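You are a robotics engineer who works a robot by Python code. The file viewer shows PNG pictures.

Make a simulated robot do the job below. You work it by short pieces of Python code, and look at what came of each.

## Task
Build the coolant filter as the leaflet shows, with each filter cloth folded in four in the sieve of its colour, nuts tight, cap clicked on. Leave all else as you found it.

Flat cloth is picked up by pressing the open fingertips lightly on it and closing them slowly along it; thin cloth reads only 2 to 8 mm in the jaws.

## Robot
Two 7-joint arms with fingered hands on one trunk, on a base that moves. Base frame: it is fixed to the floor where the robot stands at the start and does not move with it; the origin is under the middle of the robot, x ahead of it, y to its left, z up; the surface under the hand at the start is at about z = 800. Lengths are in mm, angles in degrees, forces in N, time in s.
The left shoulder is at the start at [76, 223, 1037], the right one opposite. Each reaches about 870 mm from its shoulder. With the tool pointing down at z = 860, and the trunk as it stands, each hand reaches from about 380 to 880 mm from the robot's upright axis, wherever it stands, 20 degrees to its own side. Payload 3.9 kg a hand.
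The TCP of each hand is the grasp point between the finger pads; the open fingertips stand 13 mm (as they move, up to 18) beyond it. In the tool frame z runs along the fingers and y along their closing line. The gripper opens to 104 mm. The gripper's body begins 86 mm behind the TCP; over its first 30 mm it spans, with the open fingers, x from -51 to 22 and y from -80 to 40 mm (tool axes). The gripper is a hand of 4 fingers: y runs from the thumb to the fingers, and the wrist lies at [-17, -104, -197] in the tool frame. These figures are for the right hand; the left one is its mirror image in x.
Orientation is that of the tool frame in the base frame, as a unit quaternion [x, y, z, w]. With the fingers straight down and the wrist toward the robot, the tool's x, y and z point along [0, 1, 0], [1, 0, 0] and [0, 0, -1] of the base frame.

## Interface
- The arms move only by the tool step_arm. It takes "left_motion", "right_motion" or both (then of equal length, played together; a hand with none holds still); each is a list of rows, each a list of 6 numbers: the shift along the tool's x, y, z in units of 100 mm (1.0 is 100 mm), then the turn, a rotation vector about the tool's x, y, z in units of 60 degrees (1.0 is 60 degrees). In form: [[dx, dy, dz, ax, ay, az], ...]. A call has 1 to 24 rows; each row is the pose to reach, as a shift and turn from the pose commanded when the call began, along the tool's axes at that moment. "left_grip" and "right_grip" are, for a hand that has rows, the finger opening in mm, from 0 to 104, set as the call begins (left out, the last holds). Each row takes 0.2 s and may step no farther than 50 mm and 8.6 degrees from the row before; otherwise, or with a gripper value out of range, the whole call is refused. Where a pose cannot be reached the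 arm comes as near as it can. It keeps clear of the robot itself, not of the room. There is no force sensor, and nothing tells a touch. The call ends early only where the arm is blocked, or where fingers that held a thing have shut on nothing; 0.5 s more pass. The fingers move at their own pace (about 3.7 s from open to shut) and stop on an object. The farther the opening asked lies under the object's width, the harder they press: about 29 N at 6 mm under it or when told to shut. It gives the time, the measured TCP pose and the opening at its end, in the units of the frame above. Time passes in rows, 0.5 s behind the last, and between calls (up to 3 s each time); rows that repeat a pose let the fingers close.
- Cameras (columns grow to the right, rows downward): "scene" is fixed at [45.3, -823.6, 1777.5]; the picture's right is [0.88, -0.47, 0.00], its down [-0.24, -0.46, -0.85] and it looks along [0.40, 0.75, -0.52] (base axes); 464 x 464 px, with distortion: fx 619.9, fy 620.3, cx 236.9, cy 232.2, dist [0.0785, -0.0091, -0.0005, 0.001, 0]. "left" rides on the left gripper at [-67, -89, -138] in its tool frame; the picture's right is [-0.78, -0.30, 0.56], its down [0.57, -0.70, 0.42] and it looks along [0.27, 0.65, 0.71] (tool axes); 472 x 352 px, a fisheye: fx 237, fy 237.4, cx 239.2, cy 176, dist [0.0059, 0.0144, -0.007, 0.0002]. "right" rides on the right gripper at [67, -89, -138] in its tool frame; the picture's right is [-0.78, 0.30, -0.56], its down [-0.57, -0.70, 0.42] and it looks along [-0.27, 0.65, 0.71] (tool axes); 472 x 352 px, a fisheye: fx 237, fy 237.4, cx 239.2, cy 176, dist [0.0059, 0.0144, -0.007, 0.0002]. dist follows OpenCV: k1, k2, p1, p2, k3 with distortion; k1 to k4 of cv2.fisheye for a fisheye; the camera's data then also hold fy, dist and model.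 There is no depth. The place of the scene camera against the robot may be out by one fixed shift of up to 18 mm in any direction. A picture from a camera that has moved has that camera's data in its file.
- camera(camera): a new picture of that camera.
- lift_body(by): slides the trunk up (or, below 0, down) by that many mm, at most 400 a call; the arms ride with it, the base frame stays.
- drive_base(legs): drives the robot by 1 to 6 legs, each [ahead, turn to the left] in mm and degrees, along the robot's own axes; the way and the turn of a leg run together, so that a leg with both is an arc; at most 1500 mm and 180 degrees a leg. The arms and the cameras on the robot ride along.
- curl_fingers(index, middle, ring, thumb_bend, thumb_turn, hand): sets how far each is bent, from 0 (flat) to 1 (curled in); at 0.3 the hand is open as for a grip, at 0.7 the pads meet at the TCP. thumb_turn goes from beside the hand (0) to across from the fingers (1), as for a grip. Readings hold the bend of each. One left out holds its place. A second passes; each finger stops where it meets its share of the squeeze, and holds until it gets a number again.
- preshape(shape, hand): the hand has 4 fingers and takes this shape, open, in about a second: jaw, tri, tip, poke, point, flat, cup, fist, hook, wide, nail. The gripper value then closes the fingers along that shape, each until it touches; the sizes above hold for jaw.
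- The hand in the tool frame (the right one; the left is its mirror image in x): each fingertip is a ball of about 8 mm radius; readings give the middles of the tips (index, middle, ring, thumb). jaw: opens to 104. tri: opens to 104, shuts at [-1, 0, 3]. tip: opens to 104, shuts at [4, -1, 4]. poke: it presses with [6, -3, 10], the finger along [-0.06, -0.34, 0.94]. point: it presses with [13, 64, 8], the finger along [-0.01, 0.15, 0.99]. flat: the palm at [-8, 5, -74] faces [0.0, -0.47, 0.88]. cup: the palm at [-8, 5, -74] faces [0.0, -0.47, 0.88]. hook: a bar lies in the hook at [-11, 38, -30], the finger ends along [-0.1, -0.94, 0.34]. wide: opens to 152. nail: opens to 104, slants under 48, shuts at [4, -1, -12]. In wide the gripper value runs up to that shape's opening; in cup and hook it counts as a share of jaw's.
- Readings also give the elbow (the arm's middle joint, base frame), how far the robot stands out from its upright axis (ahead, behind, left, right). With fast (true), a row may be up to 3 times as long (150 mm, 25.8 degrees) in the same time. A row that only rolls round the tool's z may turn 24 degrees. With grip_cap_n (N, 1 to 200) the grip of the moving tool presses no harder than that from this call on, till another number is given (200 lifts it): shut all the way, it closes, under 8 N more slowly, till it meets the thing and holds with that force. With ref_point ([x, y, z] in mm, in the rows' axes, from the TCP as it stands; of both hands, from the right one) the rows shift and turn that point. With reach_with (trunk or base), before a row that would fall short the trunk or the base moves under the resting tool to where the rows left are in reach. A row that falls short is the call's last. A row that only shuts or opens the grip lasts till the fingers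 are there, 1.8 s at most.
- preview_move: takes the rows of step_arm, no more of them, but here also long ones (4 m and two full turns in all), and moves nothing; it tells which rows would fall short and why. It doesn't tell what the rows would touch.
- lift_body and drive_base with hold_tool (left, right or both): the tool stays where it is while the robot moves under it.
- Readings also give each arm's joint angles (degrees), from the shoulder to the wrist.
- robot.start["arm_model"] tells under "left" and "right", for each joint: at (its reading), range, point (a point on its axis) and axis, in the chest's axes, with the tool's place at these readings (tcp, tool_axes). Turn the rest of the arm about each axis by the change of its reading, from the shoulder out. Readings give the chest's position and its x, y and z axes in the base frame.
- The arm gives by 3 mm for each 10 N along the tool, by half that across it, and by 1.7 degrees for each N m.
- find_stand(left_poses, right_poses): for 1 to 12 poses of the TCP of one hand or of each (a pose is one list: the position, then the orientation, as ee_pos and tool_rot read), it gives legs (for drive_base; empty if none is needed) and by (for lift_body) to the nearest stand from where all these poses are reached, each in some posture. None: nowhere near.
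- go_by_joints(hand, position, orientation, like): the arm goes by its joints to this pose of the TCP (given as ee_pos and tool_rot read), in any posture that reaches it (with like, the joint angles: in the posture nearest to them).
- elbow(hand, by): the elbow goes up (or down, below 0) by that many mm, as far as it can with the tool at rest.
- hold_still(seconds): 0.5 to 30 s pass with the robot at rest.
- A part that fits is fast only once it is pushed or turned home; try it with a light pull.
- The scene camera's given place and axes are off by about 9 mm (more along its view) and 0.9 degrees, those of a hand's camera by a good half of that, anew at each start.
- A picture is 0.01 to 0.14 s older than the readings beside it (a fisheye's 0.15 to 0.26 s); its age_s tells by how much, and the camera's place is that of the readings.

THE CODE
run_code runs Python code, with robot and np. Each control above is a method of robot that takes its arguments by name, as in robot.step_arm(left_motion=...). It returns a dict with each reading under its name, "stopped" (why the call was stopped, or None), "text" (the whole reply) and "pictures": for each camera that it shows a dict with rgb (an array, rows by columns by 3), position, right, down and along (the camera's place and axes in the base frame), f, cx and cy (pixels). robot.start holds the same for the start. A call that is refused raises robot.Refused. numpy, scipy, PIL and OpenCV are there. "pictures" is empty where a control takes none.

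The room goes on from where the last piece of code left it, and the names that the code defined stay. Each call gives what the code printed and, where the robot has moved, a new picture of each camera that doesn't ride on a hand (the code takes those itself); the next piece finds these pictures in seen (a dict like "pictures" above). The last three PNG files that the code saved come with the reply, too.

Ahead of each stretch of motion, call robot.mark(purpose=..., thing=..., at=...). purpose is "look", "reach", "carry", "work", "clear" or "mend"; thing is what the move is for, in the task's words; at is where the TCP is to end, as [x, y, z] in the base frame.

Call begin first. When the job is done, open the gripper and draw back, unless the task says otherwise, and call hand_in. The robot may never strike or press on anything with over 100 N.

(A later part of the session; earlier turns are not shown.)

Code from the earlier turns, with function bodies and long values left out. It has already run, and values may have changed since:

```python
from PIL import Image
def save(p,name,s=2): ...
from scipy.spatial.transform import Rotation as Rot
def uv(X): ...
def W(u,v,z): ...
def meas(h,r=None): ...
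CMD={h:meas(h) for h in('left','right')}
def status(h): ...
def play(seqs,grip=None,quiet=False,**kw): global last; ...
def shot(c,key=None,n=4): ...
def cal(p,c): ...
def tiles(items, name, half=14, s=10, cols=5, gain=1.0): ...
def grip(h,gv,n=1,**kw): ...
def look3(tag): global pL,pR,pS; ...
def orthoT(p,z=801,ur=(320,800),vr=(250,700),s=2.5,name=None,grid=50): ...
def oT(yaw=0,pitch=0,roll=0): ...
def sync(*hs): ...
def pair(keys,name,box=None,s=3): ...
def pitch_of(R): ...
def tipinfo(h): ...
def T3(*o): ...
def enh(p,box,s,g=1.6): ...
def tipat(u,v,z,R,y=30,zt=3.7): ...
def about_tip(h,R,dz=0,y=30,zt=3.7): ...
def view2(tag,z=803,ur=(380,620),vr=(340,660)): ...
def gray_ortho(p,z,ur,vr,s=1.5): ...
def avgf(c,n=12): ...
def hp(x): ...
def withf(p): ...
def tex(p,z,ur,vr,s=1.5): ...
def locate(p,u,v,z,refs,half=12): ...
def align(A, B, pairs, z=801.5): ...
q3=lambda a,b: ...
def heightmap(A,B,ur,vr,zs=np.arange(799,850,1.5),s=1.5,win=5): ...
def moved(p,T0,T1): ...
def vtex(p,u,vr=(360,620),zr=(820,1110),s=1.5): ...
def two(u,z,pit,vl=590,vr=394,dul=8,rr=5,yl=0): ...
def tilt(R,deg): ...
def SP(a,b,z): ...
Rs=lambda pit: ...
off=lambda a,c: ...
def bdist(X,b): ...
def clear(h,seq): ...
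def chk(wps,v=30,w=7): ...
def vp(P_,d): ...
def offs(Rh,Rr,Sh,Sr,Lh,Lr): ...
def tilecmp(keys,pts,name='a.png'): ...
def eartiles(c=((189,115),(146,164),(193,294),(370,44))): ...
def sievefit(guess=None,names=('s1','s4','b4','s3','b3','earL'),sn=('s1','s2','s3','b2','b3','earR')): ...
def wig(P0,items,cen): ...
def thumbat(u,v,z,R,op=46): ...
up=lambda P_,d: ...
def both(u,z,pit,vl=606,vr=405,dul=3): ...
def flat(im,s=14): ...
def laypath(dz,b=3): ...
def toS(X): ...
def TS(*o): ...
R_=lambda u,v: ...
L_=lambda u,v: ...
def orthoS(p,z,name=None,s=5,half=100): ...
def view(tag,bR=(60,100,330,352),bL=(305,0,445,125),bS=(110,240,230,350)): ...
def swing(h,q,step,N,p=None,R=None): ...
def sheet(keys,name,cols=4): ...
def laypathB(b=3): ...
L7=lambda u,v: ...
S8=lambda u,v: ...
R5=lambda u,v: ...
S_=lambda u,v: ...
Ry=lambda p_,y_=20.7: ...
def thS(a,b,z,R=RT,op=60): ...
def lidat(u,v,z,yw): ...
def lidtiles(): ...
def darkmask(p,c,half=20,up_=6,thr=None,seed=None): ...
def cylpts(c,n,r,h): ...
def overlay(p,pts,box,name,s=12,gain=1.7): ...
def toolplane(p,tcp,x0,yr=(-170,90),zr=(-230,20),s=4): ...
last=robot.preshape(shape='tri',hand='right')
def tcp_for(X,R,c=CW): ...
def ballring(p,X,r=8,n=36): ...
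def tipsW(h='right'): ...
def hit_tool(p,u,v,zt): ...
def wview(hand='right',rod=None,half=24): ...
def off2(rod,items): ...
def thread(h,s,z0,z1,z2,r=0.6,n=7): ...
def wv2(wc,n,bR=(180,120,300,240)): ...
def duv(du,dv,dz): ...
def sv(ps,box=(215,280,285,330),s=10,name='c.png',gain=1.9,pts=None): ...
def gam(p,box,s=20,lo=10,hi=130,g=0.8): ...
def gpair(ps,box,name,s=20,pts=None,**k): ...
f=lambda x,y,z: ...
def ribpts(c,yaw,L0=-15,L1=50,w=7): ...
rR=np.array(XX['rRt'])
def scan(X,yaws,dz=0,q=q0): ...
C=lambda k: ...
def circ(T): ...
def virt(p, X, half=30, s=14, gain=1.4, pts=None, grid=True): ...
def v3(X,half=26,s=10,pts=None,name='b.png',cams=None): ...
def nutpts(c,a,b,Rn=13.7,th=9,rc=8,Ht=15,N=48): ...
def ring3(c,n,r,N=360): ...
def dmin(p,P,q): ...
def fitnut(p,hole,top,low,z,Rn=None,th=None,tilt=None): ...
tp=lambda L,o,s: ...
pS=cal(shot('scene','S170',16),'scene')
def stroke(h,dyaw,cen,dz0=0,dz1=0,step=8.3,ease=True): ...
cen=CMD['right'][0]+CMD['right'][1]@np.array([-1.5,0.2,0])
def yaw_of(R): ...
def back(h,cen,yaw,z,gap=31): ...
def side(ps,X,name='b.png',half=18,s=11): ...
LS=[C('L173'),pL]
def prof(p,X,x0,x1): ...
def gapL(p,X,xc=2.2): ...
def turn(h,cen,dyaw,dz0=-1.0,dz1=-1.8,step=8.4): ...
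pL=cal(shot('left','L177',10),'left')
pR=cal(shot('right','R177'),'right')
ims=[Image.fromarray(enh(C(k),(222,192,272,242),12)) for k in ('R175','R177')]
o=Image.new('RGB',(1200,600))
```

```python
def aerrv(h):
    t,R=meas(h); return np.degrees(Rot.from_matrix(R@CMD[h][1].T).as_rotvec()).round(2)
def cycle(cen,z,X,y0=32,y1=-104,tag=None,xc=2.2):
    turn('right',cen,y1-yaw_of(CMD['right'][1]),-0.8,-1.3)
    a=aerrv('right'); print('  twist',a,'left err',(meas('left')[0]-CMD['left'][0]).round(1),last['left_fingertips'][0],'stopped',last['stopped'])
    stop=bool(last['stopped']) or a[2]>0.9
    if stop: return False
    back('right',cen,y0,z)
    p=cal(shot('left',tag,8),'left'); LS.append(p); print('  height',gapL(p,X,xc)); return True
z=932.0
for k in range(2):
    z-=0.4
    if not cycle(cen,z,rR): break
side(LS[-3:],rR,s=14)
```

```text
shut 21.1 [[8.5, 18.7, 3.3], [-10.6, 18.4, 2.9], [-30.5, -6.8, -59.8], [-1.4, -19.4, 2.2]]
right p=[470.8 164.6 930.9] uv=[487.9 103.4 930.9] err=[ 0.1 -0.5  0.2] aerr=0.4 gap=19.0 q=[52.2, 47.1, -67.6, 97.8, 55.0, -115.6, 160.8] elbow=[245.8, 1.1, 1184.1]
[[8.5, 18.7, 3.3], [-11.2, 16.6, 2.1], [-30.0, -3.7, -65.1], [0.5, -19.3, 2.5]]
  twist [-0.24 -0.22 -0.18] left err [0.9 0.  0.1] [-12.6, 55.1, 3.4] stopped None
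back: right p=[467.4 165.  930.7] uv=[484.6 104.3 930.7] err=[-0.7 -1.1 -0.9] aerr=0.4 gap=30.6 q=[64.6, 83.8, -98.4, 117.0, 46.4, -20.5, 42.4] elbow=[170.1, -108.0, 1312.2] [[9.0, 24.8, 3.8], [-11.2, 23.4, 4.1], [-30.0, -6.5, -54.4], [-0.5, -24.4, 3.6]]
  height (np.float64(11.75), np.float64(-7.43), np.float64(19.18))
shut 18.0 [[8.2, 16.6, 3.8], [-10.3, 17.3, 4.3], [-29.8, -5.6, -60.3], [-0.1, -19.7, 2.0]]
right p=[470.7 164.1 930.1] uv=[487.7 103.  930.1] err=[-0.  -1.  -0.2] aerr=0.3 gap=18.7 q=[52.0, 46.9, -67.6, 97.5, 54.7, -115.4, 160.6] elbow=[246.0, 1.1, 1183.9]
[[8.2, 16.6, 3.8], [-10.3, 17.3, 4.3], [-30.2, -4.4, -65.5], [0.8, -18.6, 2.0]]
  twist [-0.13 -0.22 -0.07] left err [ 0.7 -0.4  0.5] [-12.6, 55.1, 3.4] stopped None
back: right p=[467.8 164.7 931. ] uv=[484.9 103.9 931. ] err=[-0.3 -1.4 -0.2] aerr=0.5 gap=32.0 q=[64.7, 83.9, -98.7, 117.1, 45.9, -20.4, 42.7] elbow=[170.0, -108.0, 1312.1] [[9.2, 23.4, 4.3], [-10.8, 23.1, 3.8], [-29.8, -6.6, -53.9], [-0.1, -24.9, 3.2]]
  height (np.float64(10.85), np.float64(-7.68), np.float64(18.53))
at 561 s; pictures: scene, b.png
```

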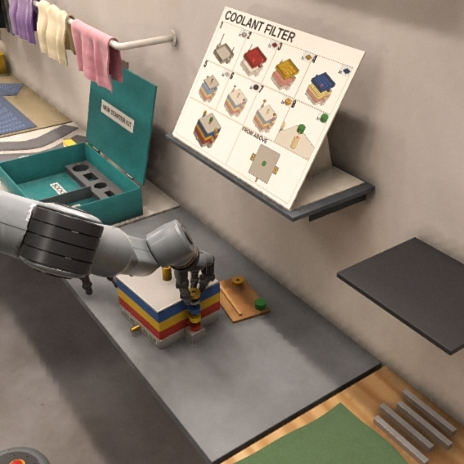

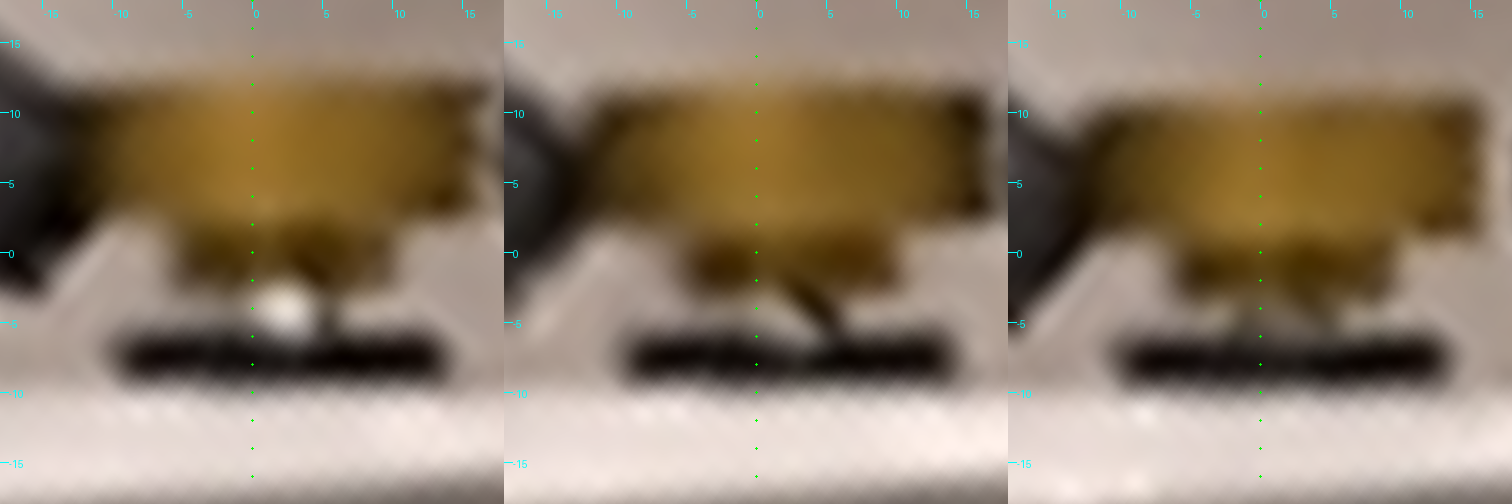

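```python
for k in range(2):
    z-=0.5
    if not cycle(cen,z,rR): break
side(LS[-3:],rR,s=14)
```

```text
shut 20.4 [[8.4, 17.4, 4.0], [-10.8, 17.8, 4.2], [-29.9, -6.8, -58.5], [0.1, -19.2, 2.4]]
right p=[470.9 164.7 930.3] uv=[488.  103.5 930.3] err=[ 0.2 -0.4  0.4] aerr=0.2 gap=19.4 q=[51.8, 46.7, -67.2, 97.3, 54.6, -115.6, 160.3] elbow=[246.2, 2.0, 1182.1]
[[8.4, 17.4, 4.0], [-10.5, 16.5, 3.5], [-30.3, -4.6, -63.9], [0.7, -17.6, 2.5]]
  twist [-0.01 -0.11 -0.18] left err [ 0.3 -0.2  0.7] [-12.6, 55.1, 3.4] stopped None
back: right p=[467.4 165.6 930.1] uv=[484.7 104.9 930.1] err=[-0.7 -0.5 -0.6] aerr=0.3 gap=31.6 q=[63.2, 83.7, -97.2, 117.0, 45.2, -20.7, 43.1] elbow=[169.1, -108.9, 1309.9] [[9.1, 23.9, 3.7], [-11.6, 23.5, 3.9], [-29.8, -6.8, -54.6], [0.8, -23.9, 3.4]]
  height (np.float64(10.45), np.float64(-7.7), np.float64(18.15))
shut 21.4 [[7.4, 15.7, 3.5], [-11.1, 17.5, 4.3], [-30.0, -7.2, -60.2], [0.4, -18.0, 1.8]]
right p=[471.5 164.4 929.8] uv=[488.6 103.2 929.8] err=[ 0.8 -0.7  0.4] aerr=0.5 gap=19.0 q=[52.0, 46.7, -67.6, 97.2, 54.6, -115.6, 160.5] elbow=[245.9, 2.0, 1183.1]
[[7.4, 15.7, 3.5], [-11.1, 17.5, 4.3], [-29.2, -4.5, -63.7], [-1.1, -19.5, 2.0]]
  twist [-0.47 -0.2  -0.18] left err [0.8 0.  0.4] [-12.6, 55.1, 3.4] stopped None
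back: right p=[467.2 165.3 930.1] uv=[484.4 104.6 930.1] err=[-0.9 -0.8 -0.1] aerr=0.1 gap=31.6 q=[63.8, 83.8, -97.5, 117.1, 46.4, -20.6, 42.3] elbow=[169.1, -108.0, 1310.2] [[8.5, 23.6, 4.2], [-11.4, 23.0, 3.9], [-29.8, -6.7, -53.0], [-0.7, -24.1, 3.1]]
  height (np.float64(10.55), np.float64(-6.94), np.float64(17.49))
at 580 s; pictures: scene, b.png
```

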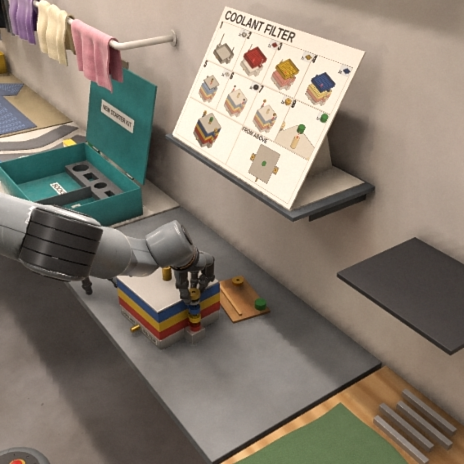

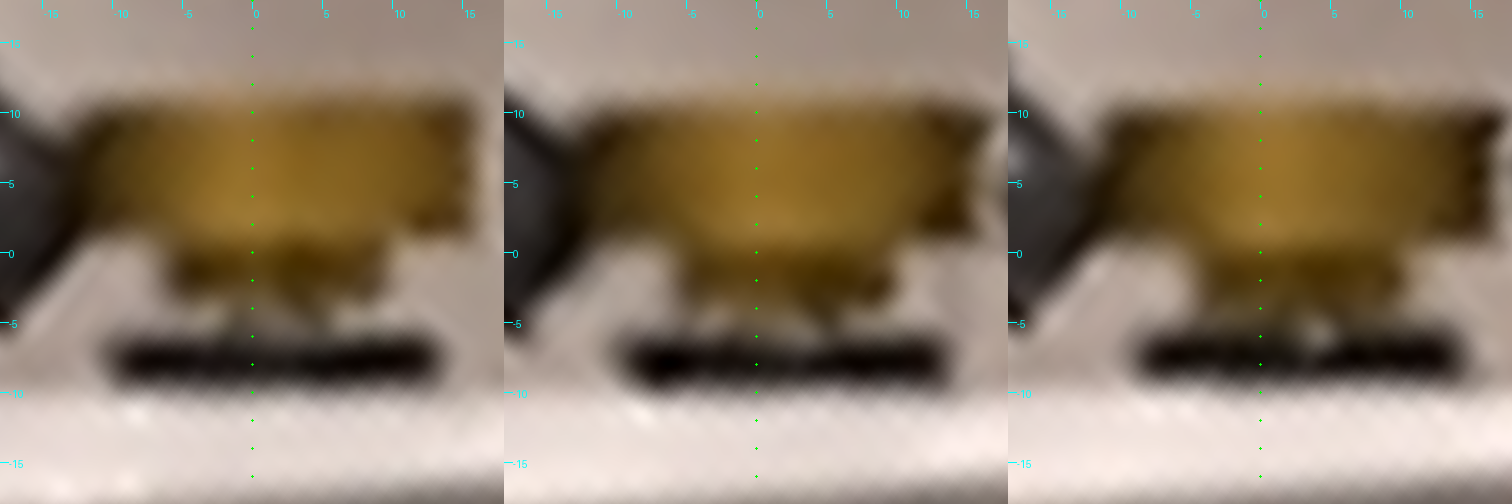

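```python
z-=0.5
ok=cycle(cen,z,rR); print(ok)
if not ok: LS.append(cal(shot('left',None,8),'left'))
side(LS[-3:],rR,s=14)
```

```text
shut 22.4 [[8.1, 15.8, 2.6], [-10.3, 17.5, 4.0], [-29.9, -6.2, -58.3], [0.9, -19.1, 1.8]]
right p=[471.6 164.1 929.1] uv=[488.6 102.8 929.1] err=[ 0.9 -1.   0.2] aerr=0.5 gap=19.7 q=[51.7, 46.5, -67.4, 97.1, 54.1, -115.9, 160.3] elbow=[245.8, 3.0, 1181.9]
[[8.1, 15.8, 2.6], [-10.3, 17.5, 4.0], [-30.5, -4.9, -64.7], [0.9, -19.1, 1.8]]
  twist [-0.46  0.03  0.05] left err [ 1.5 -0.1  0.1] [-12.6, 55.1, 3.4] stopped None
back: right p=[467.3 164.9 929.2] uv=[484.5 104.2 929.2] err=[-0.8 -1.2 -0.5] aerr=0.3 gap=33.0 q=[64.0, 83.4, -98.6, 116.4, 45.3, -19.7, 43.5] elbow=[171.2, -107.1, 1312.0] [[9.0, 23.2, 4.7], [-11.4, 24.0, 4.2], [-30.3, -6.5, -53.7], [-0.2, -24.7, 2.6]]
  height (np.float64(9.75), np.float64(-7.26), np.float64(17.01))
True
at 589 s; pictures: scene, b.png
```

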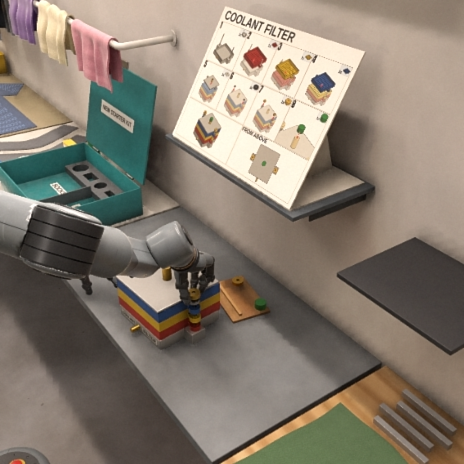

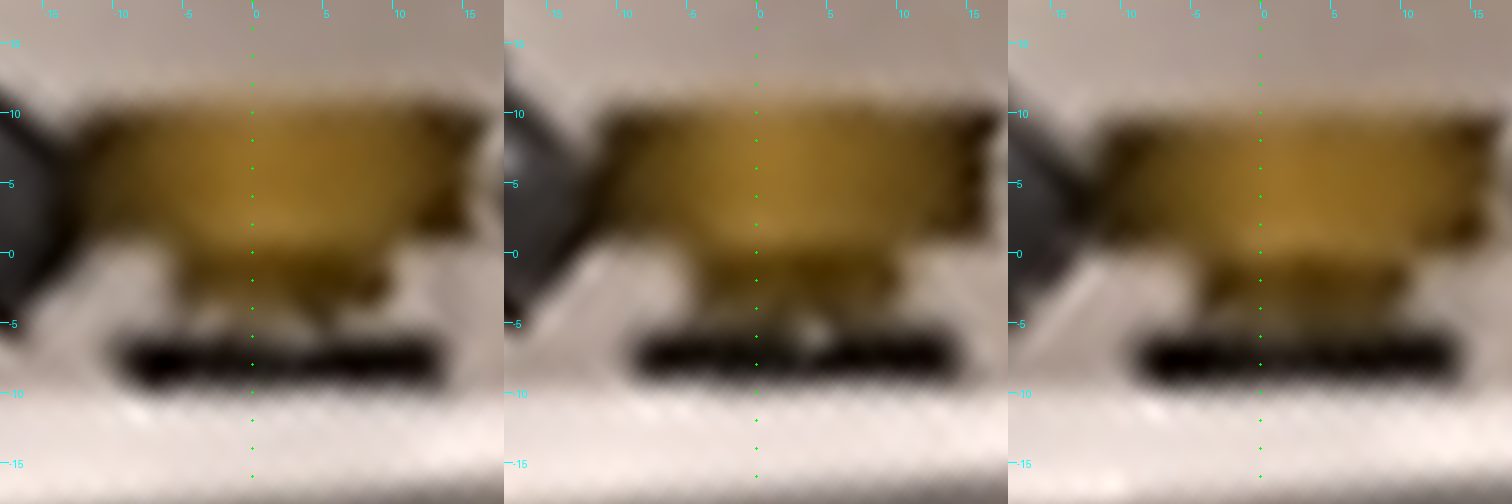

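```python
def stackpose(p):
    return p
S_ref=cal(shot('scene','S178',8),'scene')
def parts(cen,n,each,h='right'):
    for k in range(n):
        play({h:stroke(h,-each,cen,-0.5 if k==0 else -0.15,-0.7 if k==0 else -0.15,step=8.4,ease=False)},quiet=True)
        a=aerrv(h); print(round(yaw_of(CMD[h][1])),'twist',a,'err',(meas(h)[0]-CMD[h][0]).round(1),'gap',last[h+'_finger_gap'],'left',(meas('left')[0]-CMD['left'][0]).round(1),last['left_fingertips'][0],last['stopped'])
        if last['stopped'] or a[2]>0.7: return False
    return True
play({'right':[CMD['right']]},{'right':0},quiet=True)
ok=parts(cen,2,68)
look3('179'); LS.append(pL); side(LS[-2:],rR,s=14)
sv([S_ref,pS],box=(105,235,235,355),s=6,gain=1.1,name='a.png')
```

```text
-36 twist [-0.14 -0.22  0.14] err [-0.  -0.5 -0.4] gap 20.1 left [0.8 0.3 0.4] [-12.6, 55.1, 3.4] None
-104 twist [-0.34  0.13 -0.07] err [ 0.2 -1.  -0.1] gap 19.7 left [1.  0.  0.3] [-12.6, 55.1, 3.4] None
at 594 s; pictures: scene, b.png, a.png
```

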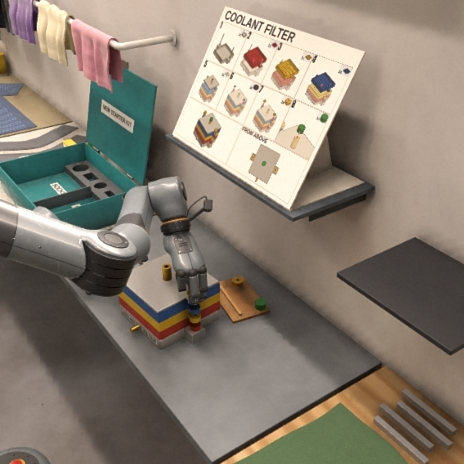

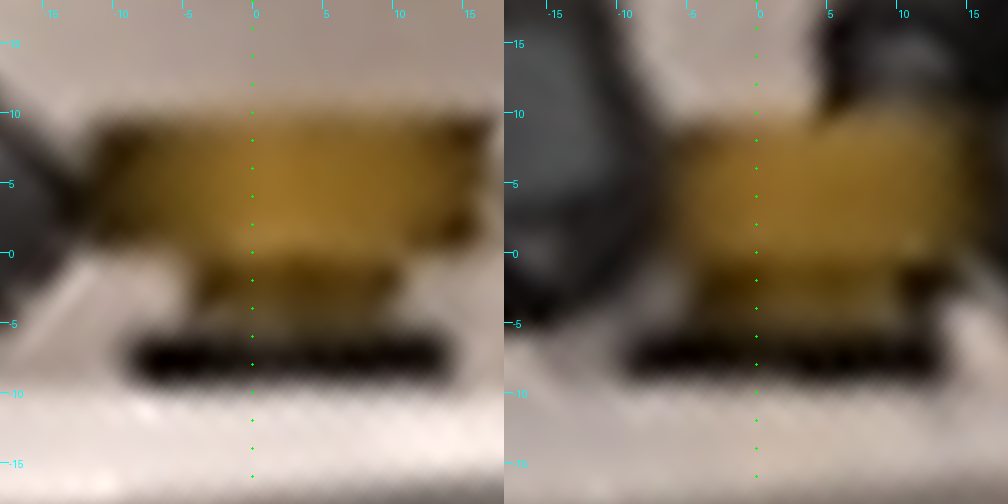

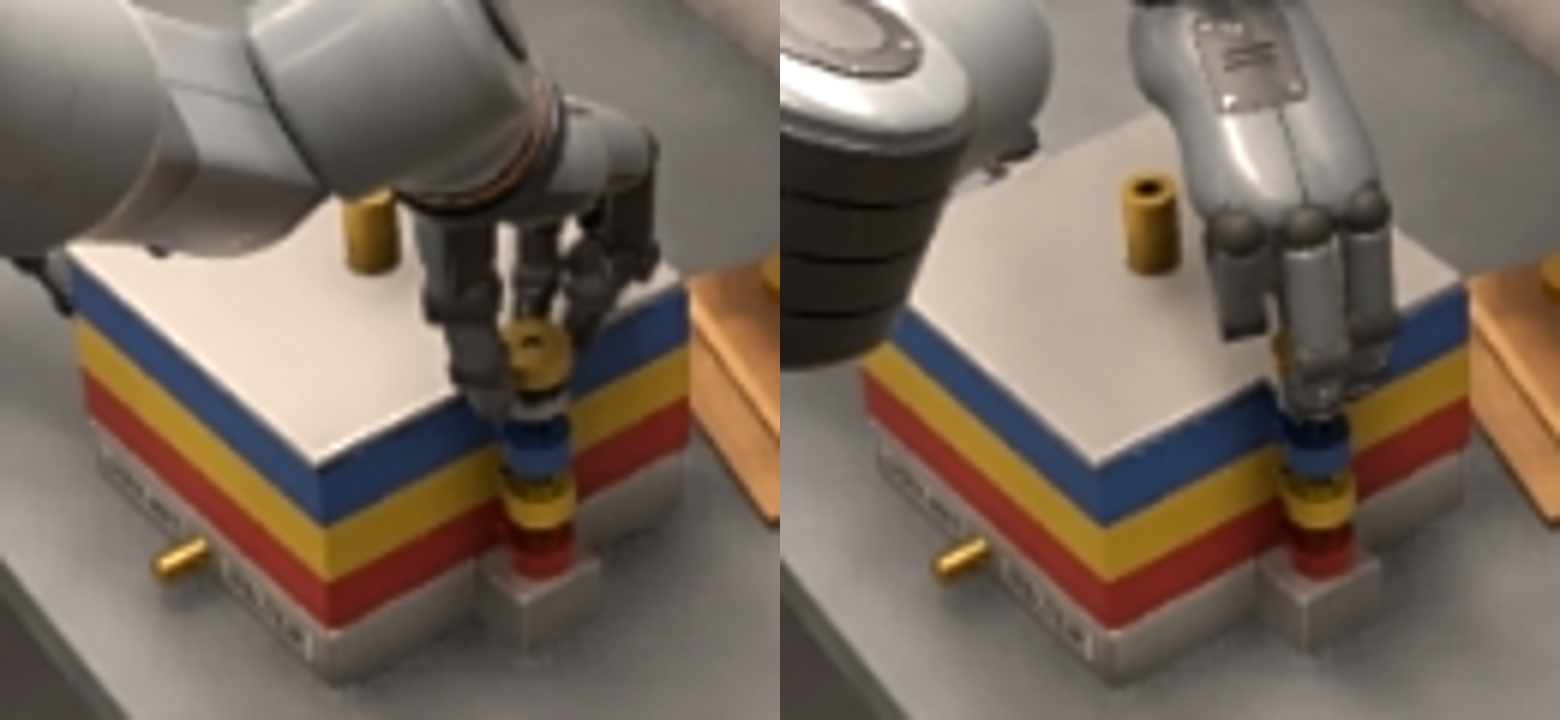

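```python
z-=0.4
back('right',cen,32,z)
p=cal(shot('left',None,12),'left'); LS.append(p); print('height',gapL(p,rR,2.8))
play({'right':[CMD['right']]},{'right':0},quiet=True); print(last['right_fingertips'])
RS=[cal(shot('right',None,8),'right')]
for k in range(3):
    ok=parts(cen,1,45); RS.append(cal(shot('right',None,8),'right')); print(last['right_fingertips'])
    if not ok: break
def strip(ps,box=(222,192,272,242),s=8,name='a.png'):
    ims=[Image.fromarray(enh(p,box,s)) for p in ps]; o=Image.new('RGB',(ims[0].width*len(ims),ims[0].height))
    for k,im in enumerate(ims): o.paste(im,(k*im.width,0))
    o.save(name)
strip(RS)
LS.append(cal(shot('left',None,8),'left')); side(LS[-2:],rR,s=14)
```

```text
back: right p=[467.6 165.4 928.8] uv=[484.8 104.6 928.8] err=[-0.5 -0.7 -0.5] aerr=0.4 gap=31.6 q=[64.8, 83.8, -98.6, 117.0, 46.6, -20.4, 42.4] elbow=[170.0, -107.9, 1310.0] [[8.9, 22.3, 4.1], [-10.7, 23.0, 4.1], [-30.2, -7.1, -53.6], [0.0, -24.2, 2.9]]
height (np.float64(9.25), np.float64(-7.17), np.float64(16.42))
[[8.0, 16.4, 3.5], [-11.9, 19.2, 5.1], [-30.2, -7.0, -58.0], [0.2, -19.0, 1.7]]
-13 twist [-0.01 -0.16 -0.05] err [-0.4  0.1 -0.2] gap 18.0 left [0.7 0.2 0.5] [-12.6, 55.1, 3.4] None
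[[8.0, 16.4, 3.5], [-11.9, 19.2, 5.1], [-30.0, -5.0, -64.7], [-0.3, -17.9, 2.0]]
-58 twist [-0.54 -0.19 -0.04] err [ 0.3 -0.3  0.3] gap 17.7 left [1.2 0.5 0.1] [-12.6, 55.1, 3.4] None
[[8.0, 16.4, 3.5], [-11.9, 19.2, 5.1], [-30.0, -5.0, -64.7], [-0.3, -17.9, 2.0]]
-103 twist [-0.46  0.02 -0.14] err [ 1.1 -0.8  1.1] gap 17.7 left [1.4 0.4 0. ] [-12.6, 55.1, 3.4] None
[[8.0, 16.4, 3.5], [-11.9, 19.2, 5.1], [-30.0, -5.0, -64.7], [-0.5, -18.0, 2.3]]
at 604 s; pictures: scene, a.png, b.png
```

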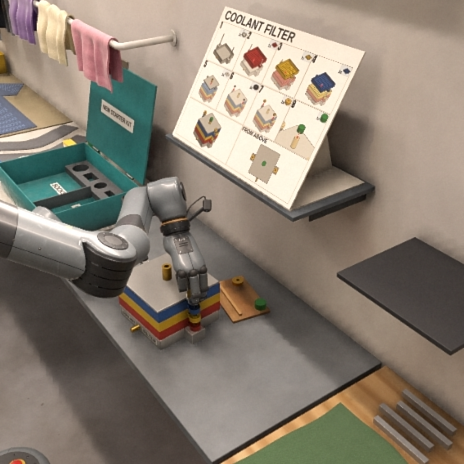

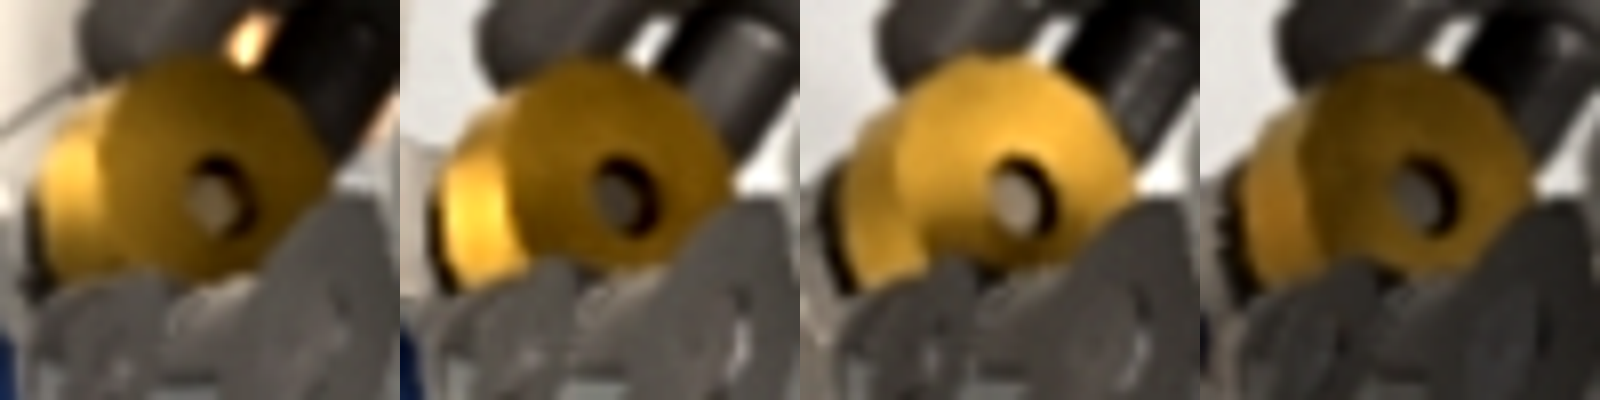

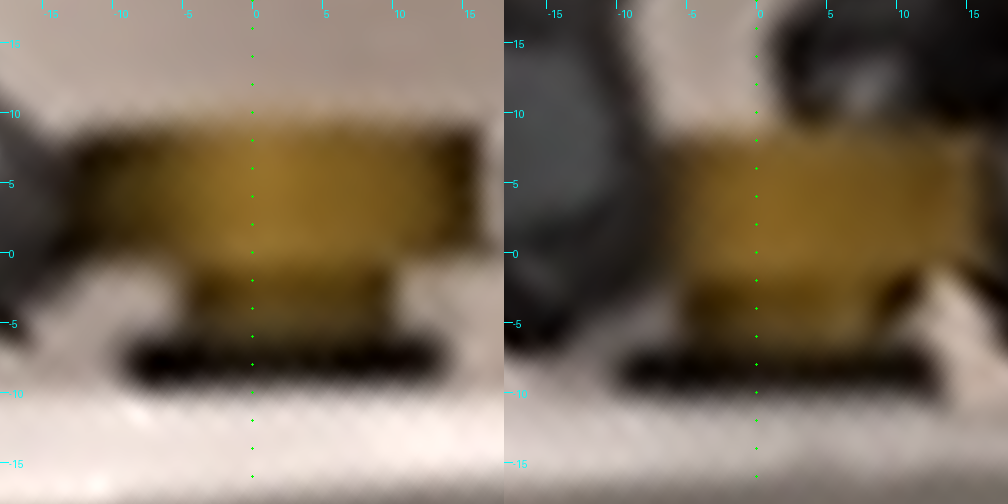

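```python
def cyc2(cen,z,X,xc=2.8,y0=32,n=3,each=45):
    global RS
    back('right',cen,y0,z)
    p=cal(shot('left',None,12),'left'); LS.append(p); print('height',gapL(p,X,xc))
    play({'right':[CMD['right']]},{'right':0},quiet=True); print(last['right_fingertips'])
    RS=[cal(shot('right',None,8),'right')]
    for k in range(n):
        ok=parts(cen,1,each); RS.append(cal(shot('right',None,8),'right')); print(last['right_fingertips'])
        if not ok: break
    strip(RS); LS.append(cal(shot('left',None,8),'left')); side(LS[-3:],X,s=14); return ok
z-=0.4
cyc2(cen,z,rR)
```

```text
back: right p=[467.4 164.8 928.9] uv=[484.6 104.1 928.9] err=[-0.7 -1.3 -0. ] aerr=0.5 gap=31.3 q=[62.7, 83.4, -97.0, 116.6, 45.5, -20.6, 42.3] elbow=[169.9, -108.0, 1308.9] [[8.8, 23.0, 3.4], [-11.4, 24.4, 4.5], [-29.7, -7.0, -54.4], [0.3, -24.9, 2.9]]
height (np.float64(9.05), np.float64(-7.57), np.float64(16.62))
[[7.9, 17.3, 3.6], [-11.9, 18.0, 3.8], [-30.0, -6.6, -60.0], [0.0, -18.8, 2.6]]
-13 twist [-0.08 -0.08  0.11] err [-0.4 -0.1  0.2] gap 16.3 left [0.7 0.5 0.2] [-12.6, 55.1, 3.4] None
[[8.2, 16.3, 3.8], [-10.5, 18.0, 4.8], [-29.8, -4.5, -64.5], [-3.0, -19.5, 1.7]]
-58 twist [-0.29 -0.22  0.47] err [1.7 1.1 0.6] gap 15.6 left [ 1.2  0.8 -0.2] [-12.6, 55.1, 3.4] None
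[[8.2, 16.3, 3.8], [-10.5, 18.0, 4.8], [-29.8, -4.5, -64.5], [-6.6, -18.0, 1.7]]
-103 twist [-0.34  0.13  0.43] err [-7.2  0.2  0. ] gap 13.6 left [-0.9  0.8  1.5] [-12.6, 55.1, 3.4] None
[[9.1, 20.0, 4.1], [-10.7, 5.5, 0.9], [-29.8, -4.5, -64.5], [-4.6, -14.3, 1.0]]
at 613 s; pictures: scene, a.png, b.png
```

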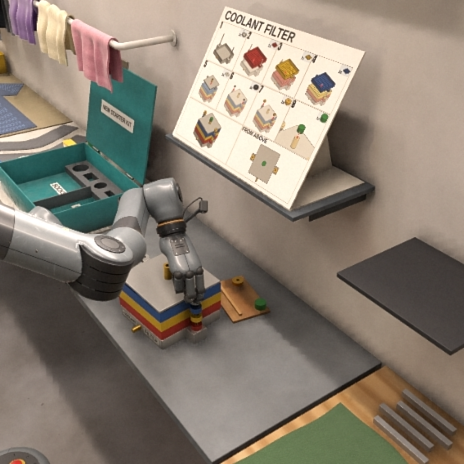

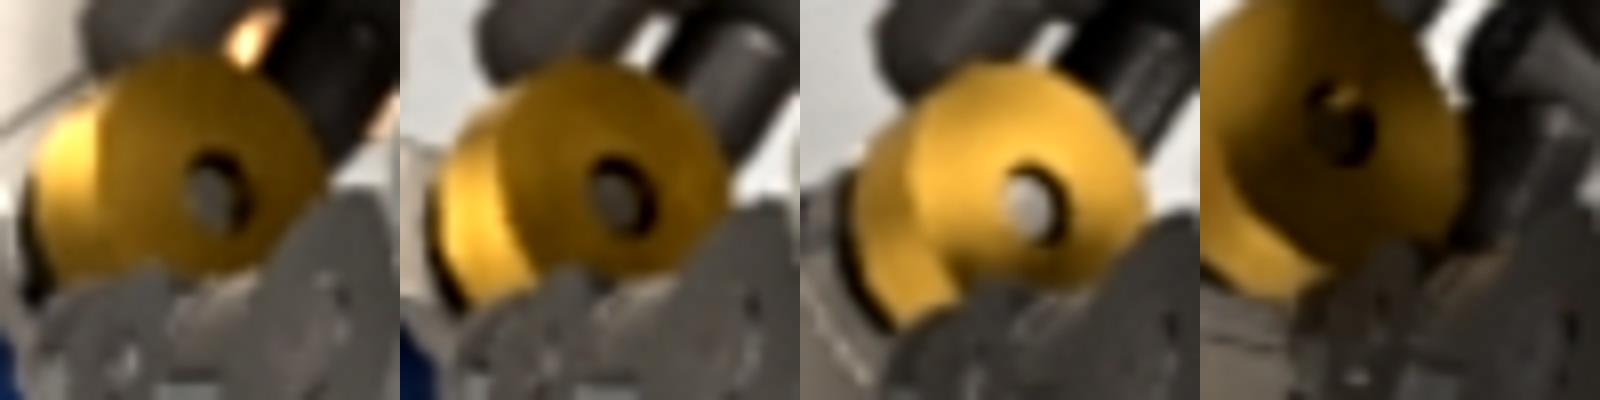

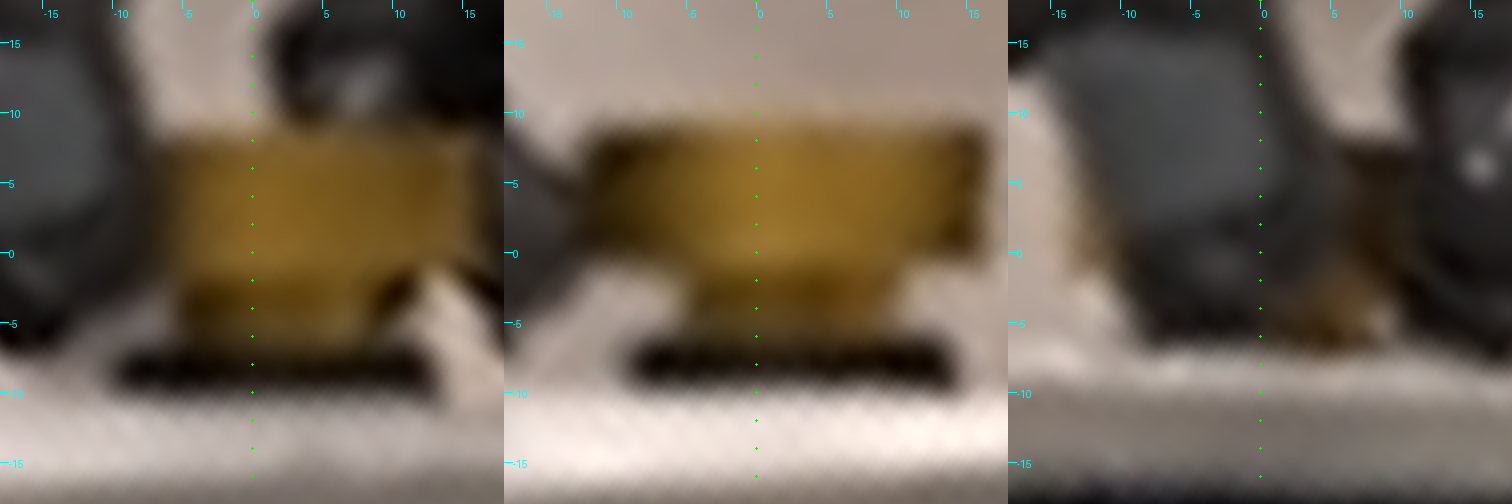

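```python
pS_b=cal(shot('scene','S180',8),'scene'); pL_b=cal(shot('left','L180',4),'left')
robot.mark(purpose='clear',thing='nut',at=[float(x) for x in CMD['right'][0]])
grip('right',38,n=1)
print(status('left'),last['right_fingertips'],last['left_fingertips'][0])
look3('181')
sv([S_ref,pS_b,pS,pS],box=(105,235,235,355),s=6,gain=1.1,name='a.png')
ims=[Image.fromarray(enh(p,(140,20,330,230),4)) for p in (LS[-2],pL)]; o=Image.new('RGB',(1520,840)); o.paste(ims[0],(0,0)); o.paste(ims[1],(760,0)); o.save('b.png')
save(pR,'c.png',2)
```

```text
right p=[470.4 164.7 926.6] uv=[487.5 103.6 926.6] err=[-0.3 -0.4 -0.2] aerr=0.4 gap=38.1 q=[50.7, 46.4, -66.6, 97.5, 52.7, -115.7, 159.3] elbow=[243.2, 2.1, 1177.2]
left p=[335.7 385.7 843.2] uv=[382.  339.9 843.2] err=[1.  0.3 0.4] aerr=0.5 gap=102.3 q=[3.7, 40.8, -56.8, 111.7, 8.3, -17.6, 18.4] elbow=[-30.0, 749.8, 1054.1] [[9.2, 26.5, 4.4], [-10.8, 27.6, 3.8], [-29.9, -6.8, -54.2], [0.0, -28.0, 2.4]] [-12.6, 55.1, 3.4]
at 615 s; pictures: scene, a.png, b.png, c.png
```

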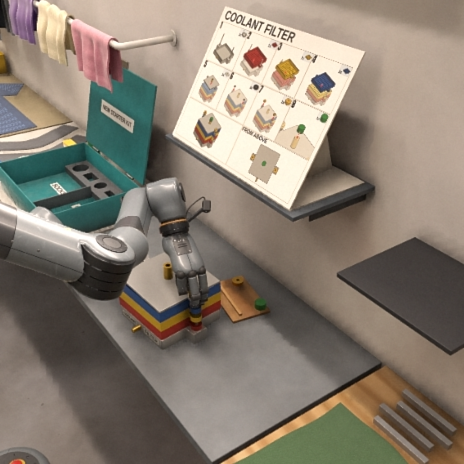

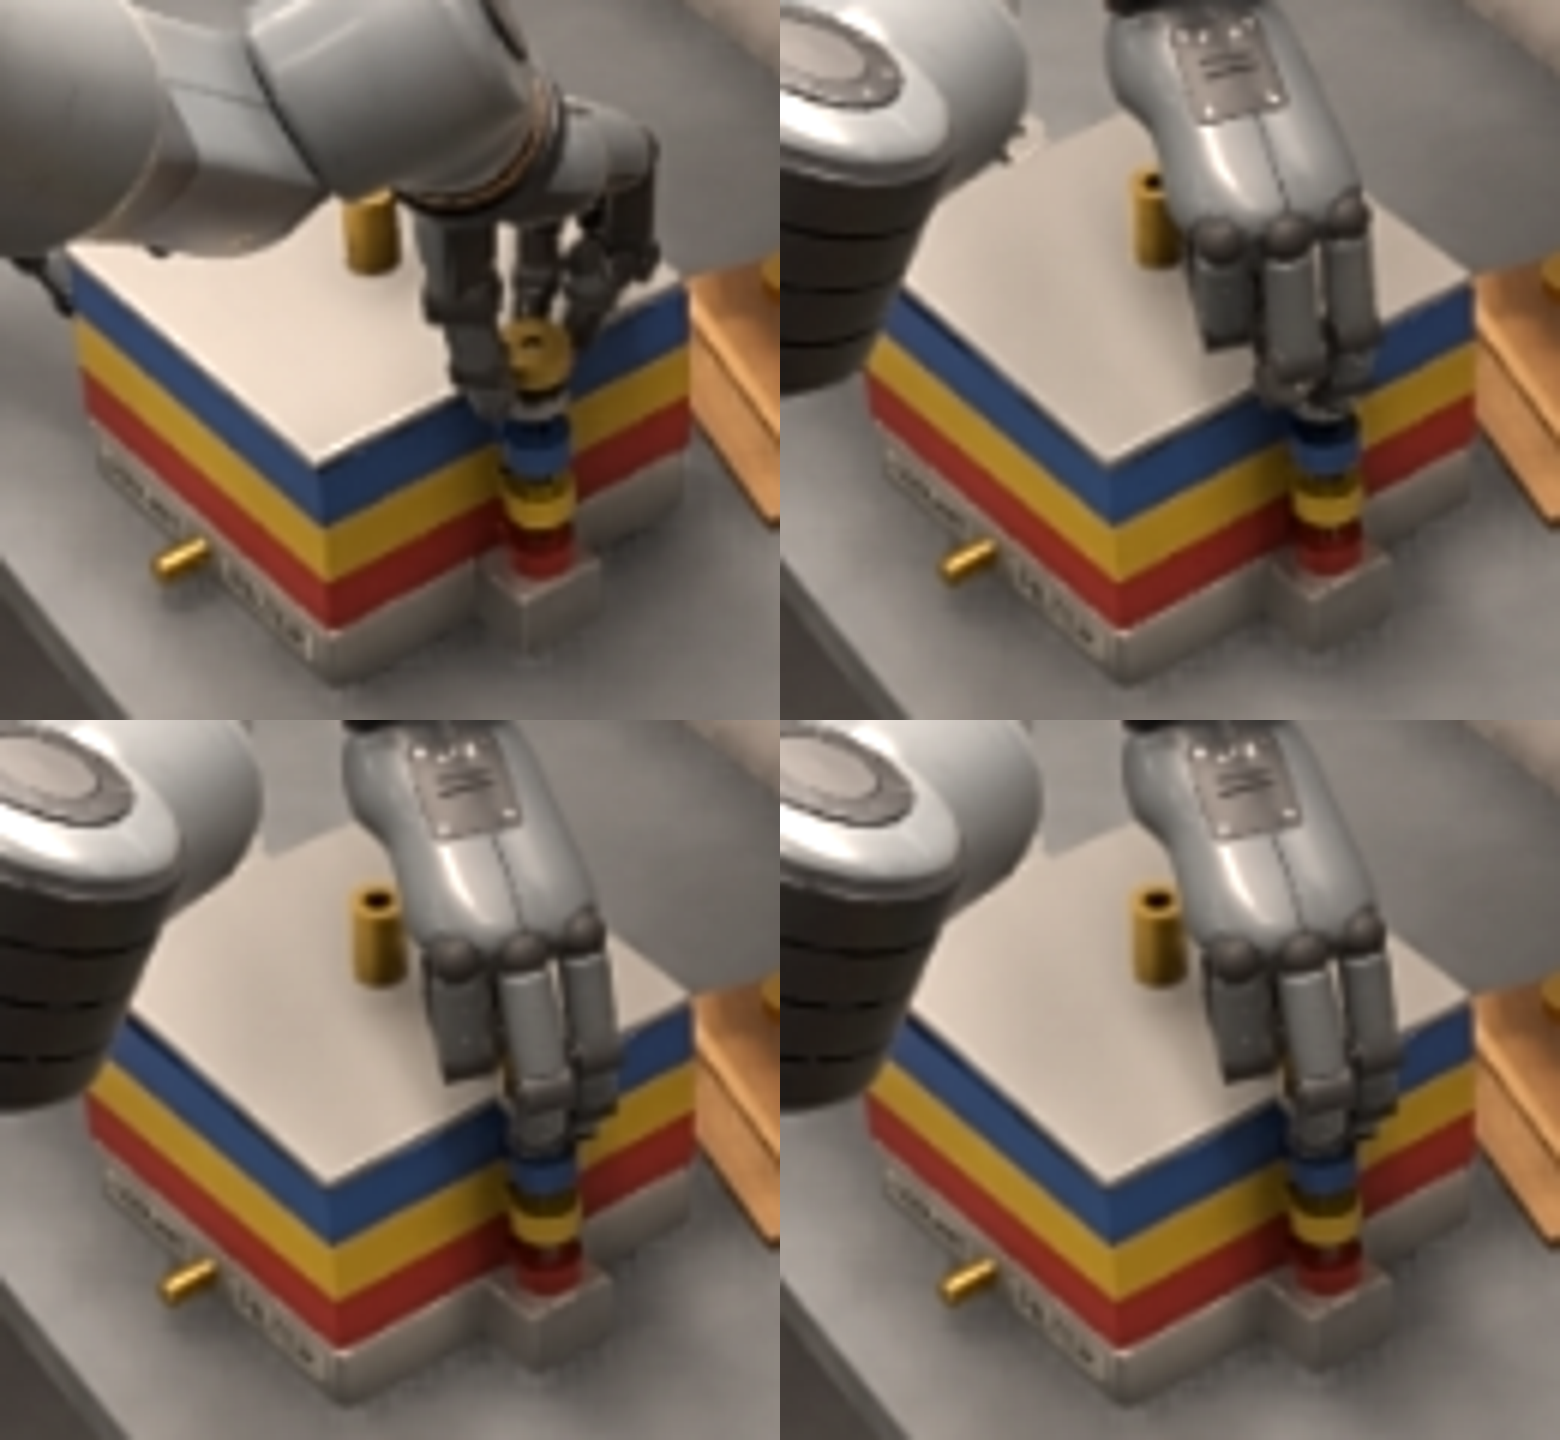

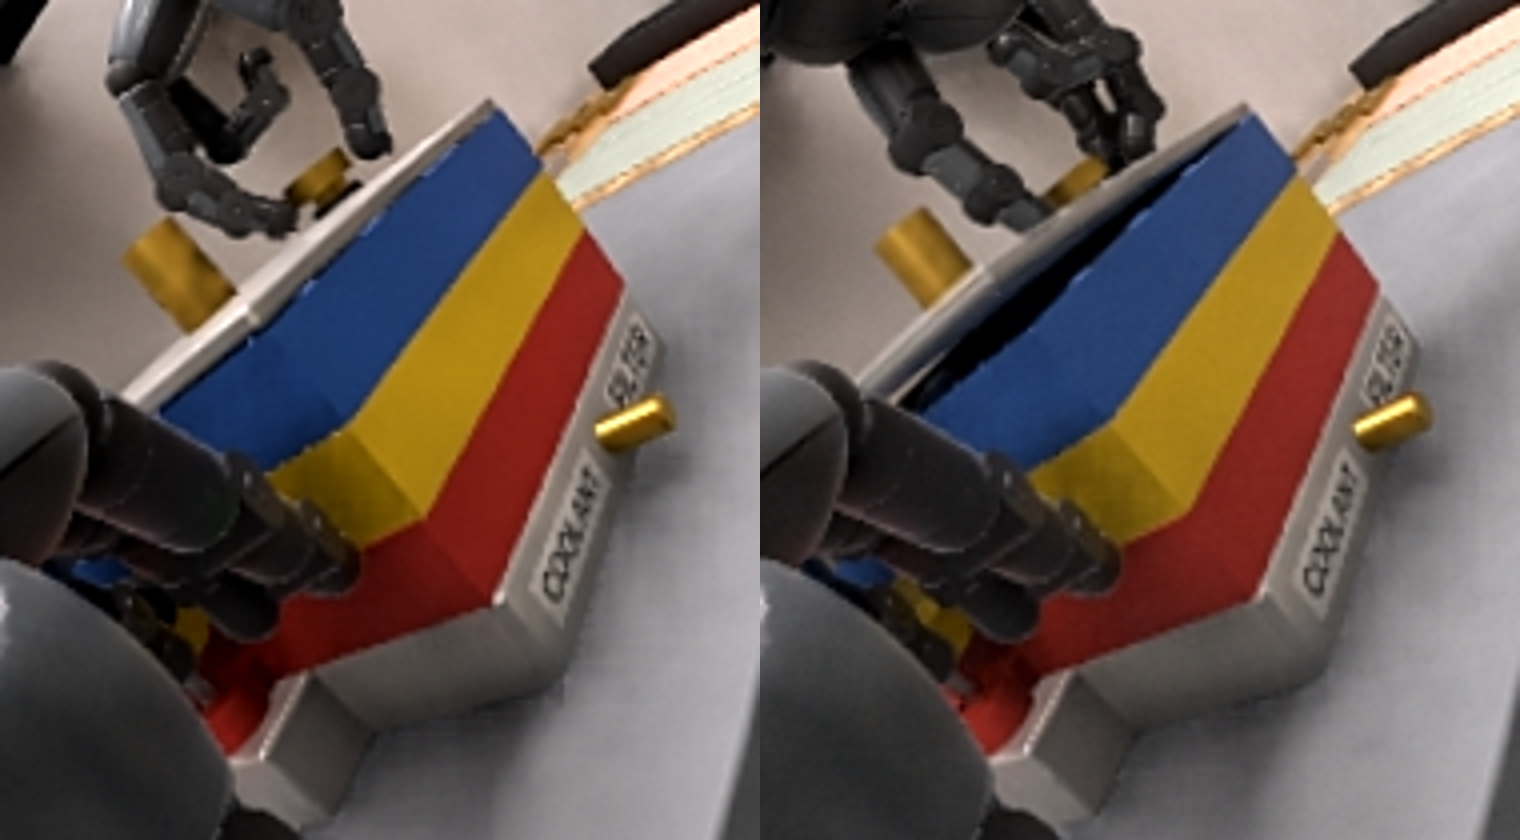

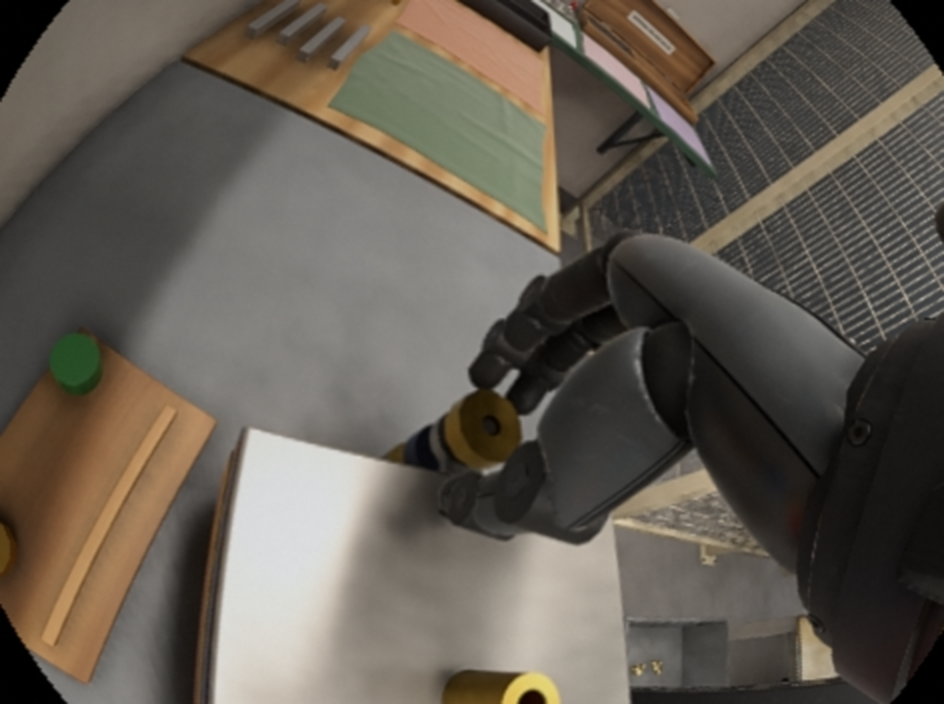

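```python
pL=cal(shot('left','L182',10),'left')
cL=W(385.7,280.6,908); cR=W(401.7,111.4,908)
ims=[virt(p,X,20,10)[0] for X in (cL,cR) for p in (LS[-2],pL)]
o=Image.new('RGB',(1600,400))
for k,im in enumerate(ims): o.paste(im,(k*400,0))
o.save('b.png')
```

```text
at 619 s; pictures: b.png
```

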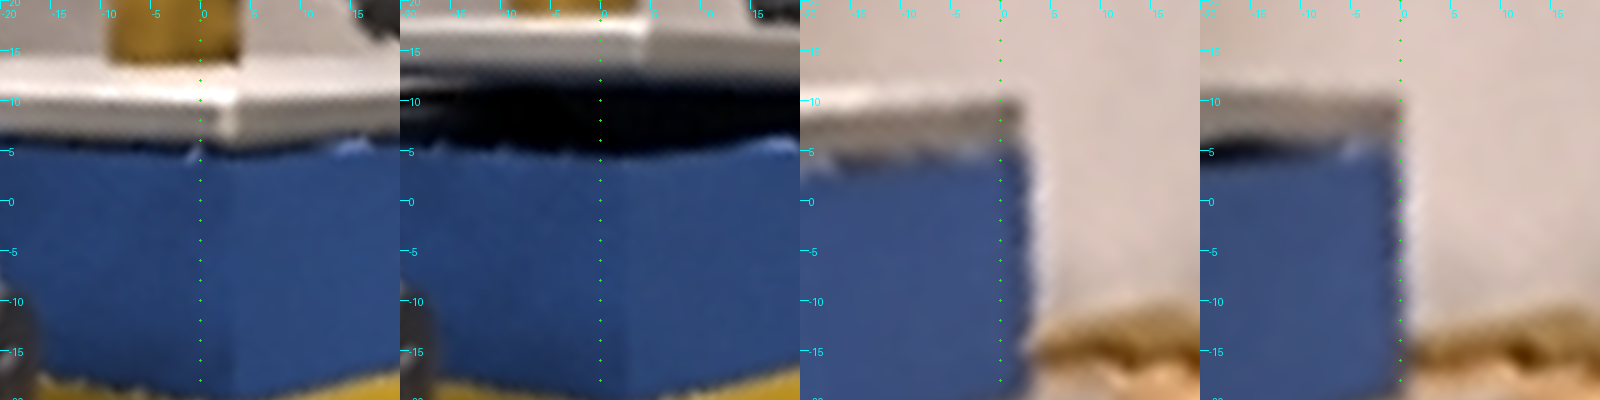

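```python
pR=cal(shot('right','R182',8),'right')
tiles([('R',pR,(245.5,212.7))],'a.png',half=22,s=16,cols=1,gain=1.8)
for zt in (-3,-4.5,-6): print(zt,hit_tool(pR,245.3,212.6,zt).round(1))
t,R=meas('right'); print(uv(t),uv(cen), uv(t+R@hit_tool(pR,245.3,212.6,-4.6)))
```

```text
-3 [ 0.8  1.7 -3. ]
-4.5 [ 1.5  0.6 -4.5]
-6 [ 2.2 -0.4 -6. ]
[487.5 103.6 926.6] [486.4 104.1 929.1] [488.9 102.7 931.2]
at 622 s; pictures: a.png
```

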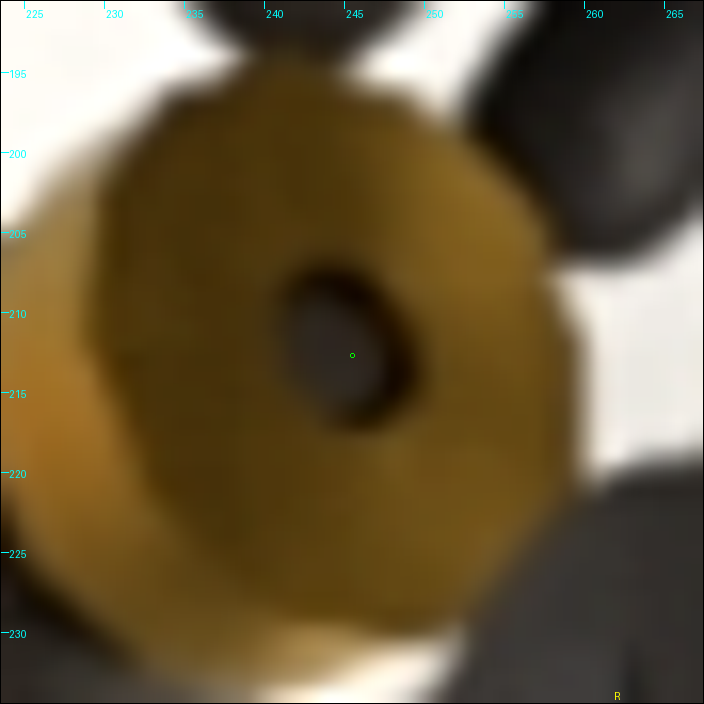

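```python
P0=CMD['right']; d=P0[1]@np.array([3.1,0,0]); cen=cen+d*[1,1,0]
P1=(np.r_[(P0[0]+d)[:2],928.8],P0[1])
robot.mark(purpose='mend',thing='nut',at=[float(x) for x in P1[0]])
play({'right':[P1,P1]},{'right':0},quiet=True); grip('right',0,n=1); print(last['right_fingertips'])
RS=[cal(shot('right',None,6),'right')]; GS=[pL]
for k in range(2):
    play({'right':stroke('right',34,cen,0.1,0.2,step=8.5,ease=False)},quiet=True)
    e=(meas('right')[0]-CMD['right'][0]).round(1); T=np.array(last['right_fingertips'])
    print(round(yaw_of(CMD['right'][1])),'twist',aerrv('right'),'err',e,T[[0,1,3]].tolist())
    RS.append(cal(shot('right',None,6),'right')); GS.append(cal(shot('left',None,4),'left'))
    if np.linalg.norm(e[:2])>2.5 or abs(T[3,0])>5: break
strip(RS); side(GS,cL,half=20,s=10)
```

```text
right p=[473.8 164.5 928. ] uv=[490.9 103.  928. ] err=[ 0.  -0.3 -0.8] aerr=0.4 gap=19.0 q=[51.7, 46.6, -67.6, 96.9, 53.6, -115.0, 159.2] elbow=[246.0, 3.0, 1181.9]
[[8.2, 17.5, 4.5], [-11.6, 17.4, 3.5], [-30.0, -4.7, -63.4], [0.6, -19.2, 1.8]]
-69 twist [-0.17  0.19 -0.28] err [-1.5 -1.7 -1.1] [[8.2, 17.5, 4.5], [-10.9, 16.0, 3.3], [2.3, -19.3, 2.6]]
-35 twist [ 0.1   0.06 -0.04] err [-0.7 -1.2 -1.2] [[8.2, 17.5, 4.5], [-11.2, 17.0, 4.5], [-1.3, -18.4, 2.3]]
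at 628 s; pictures: scene, a.png, b.png
```

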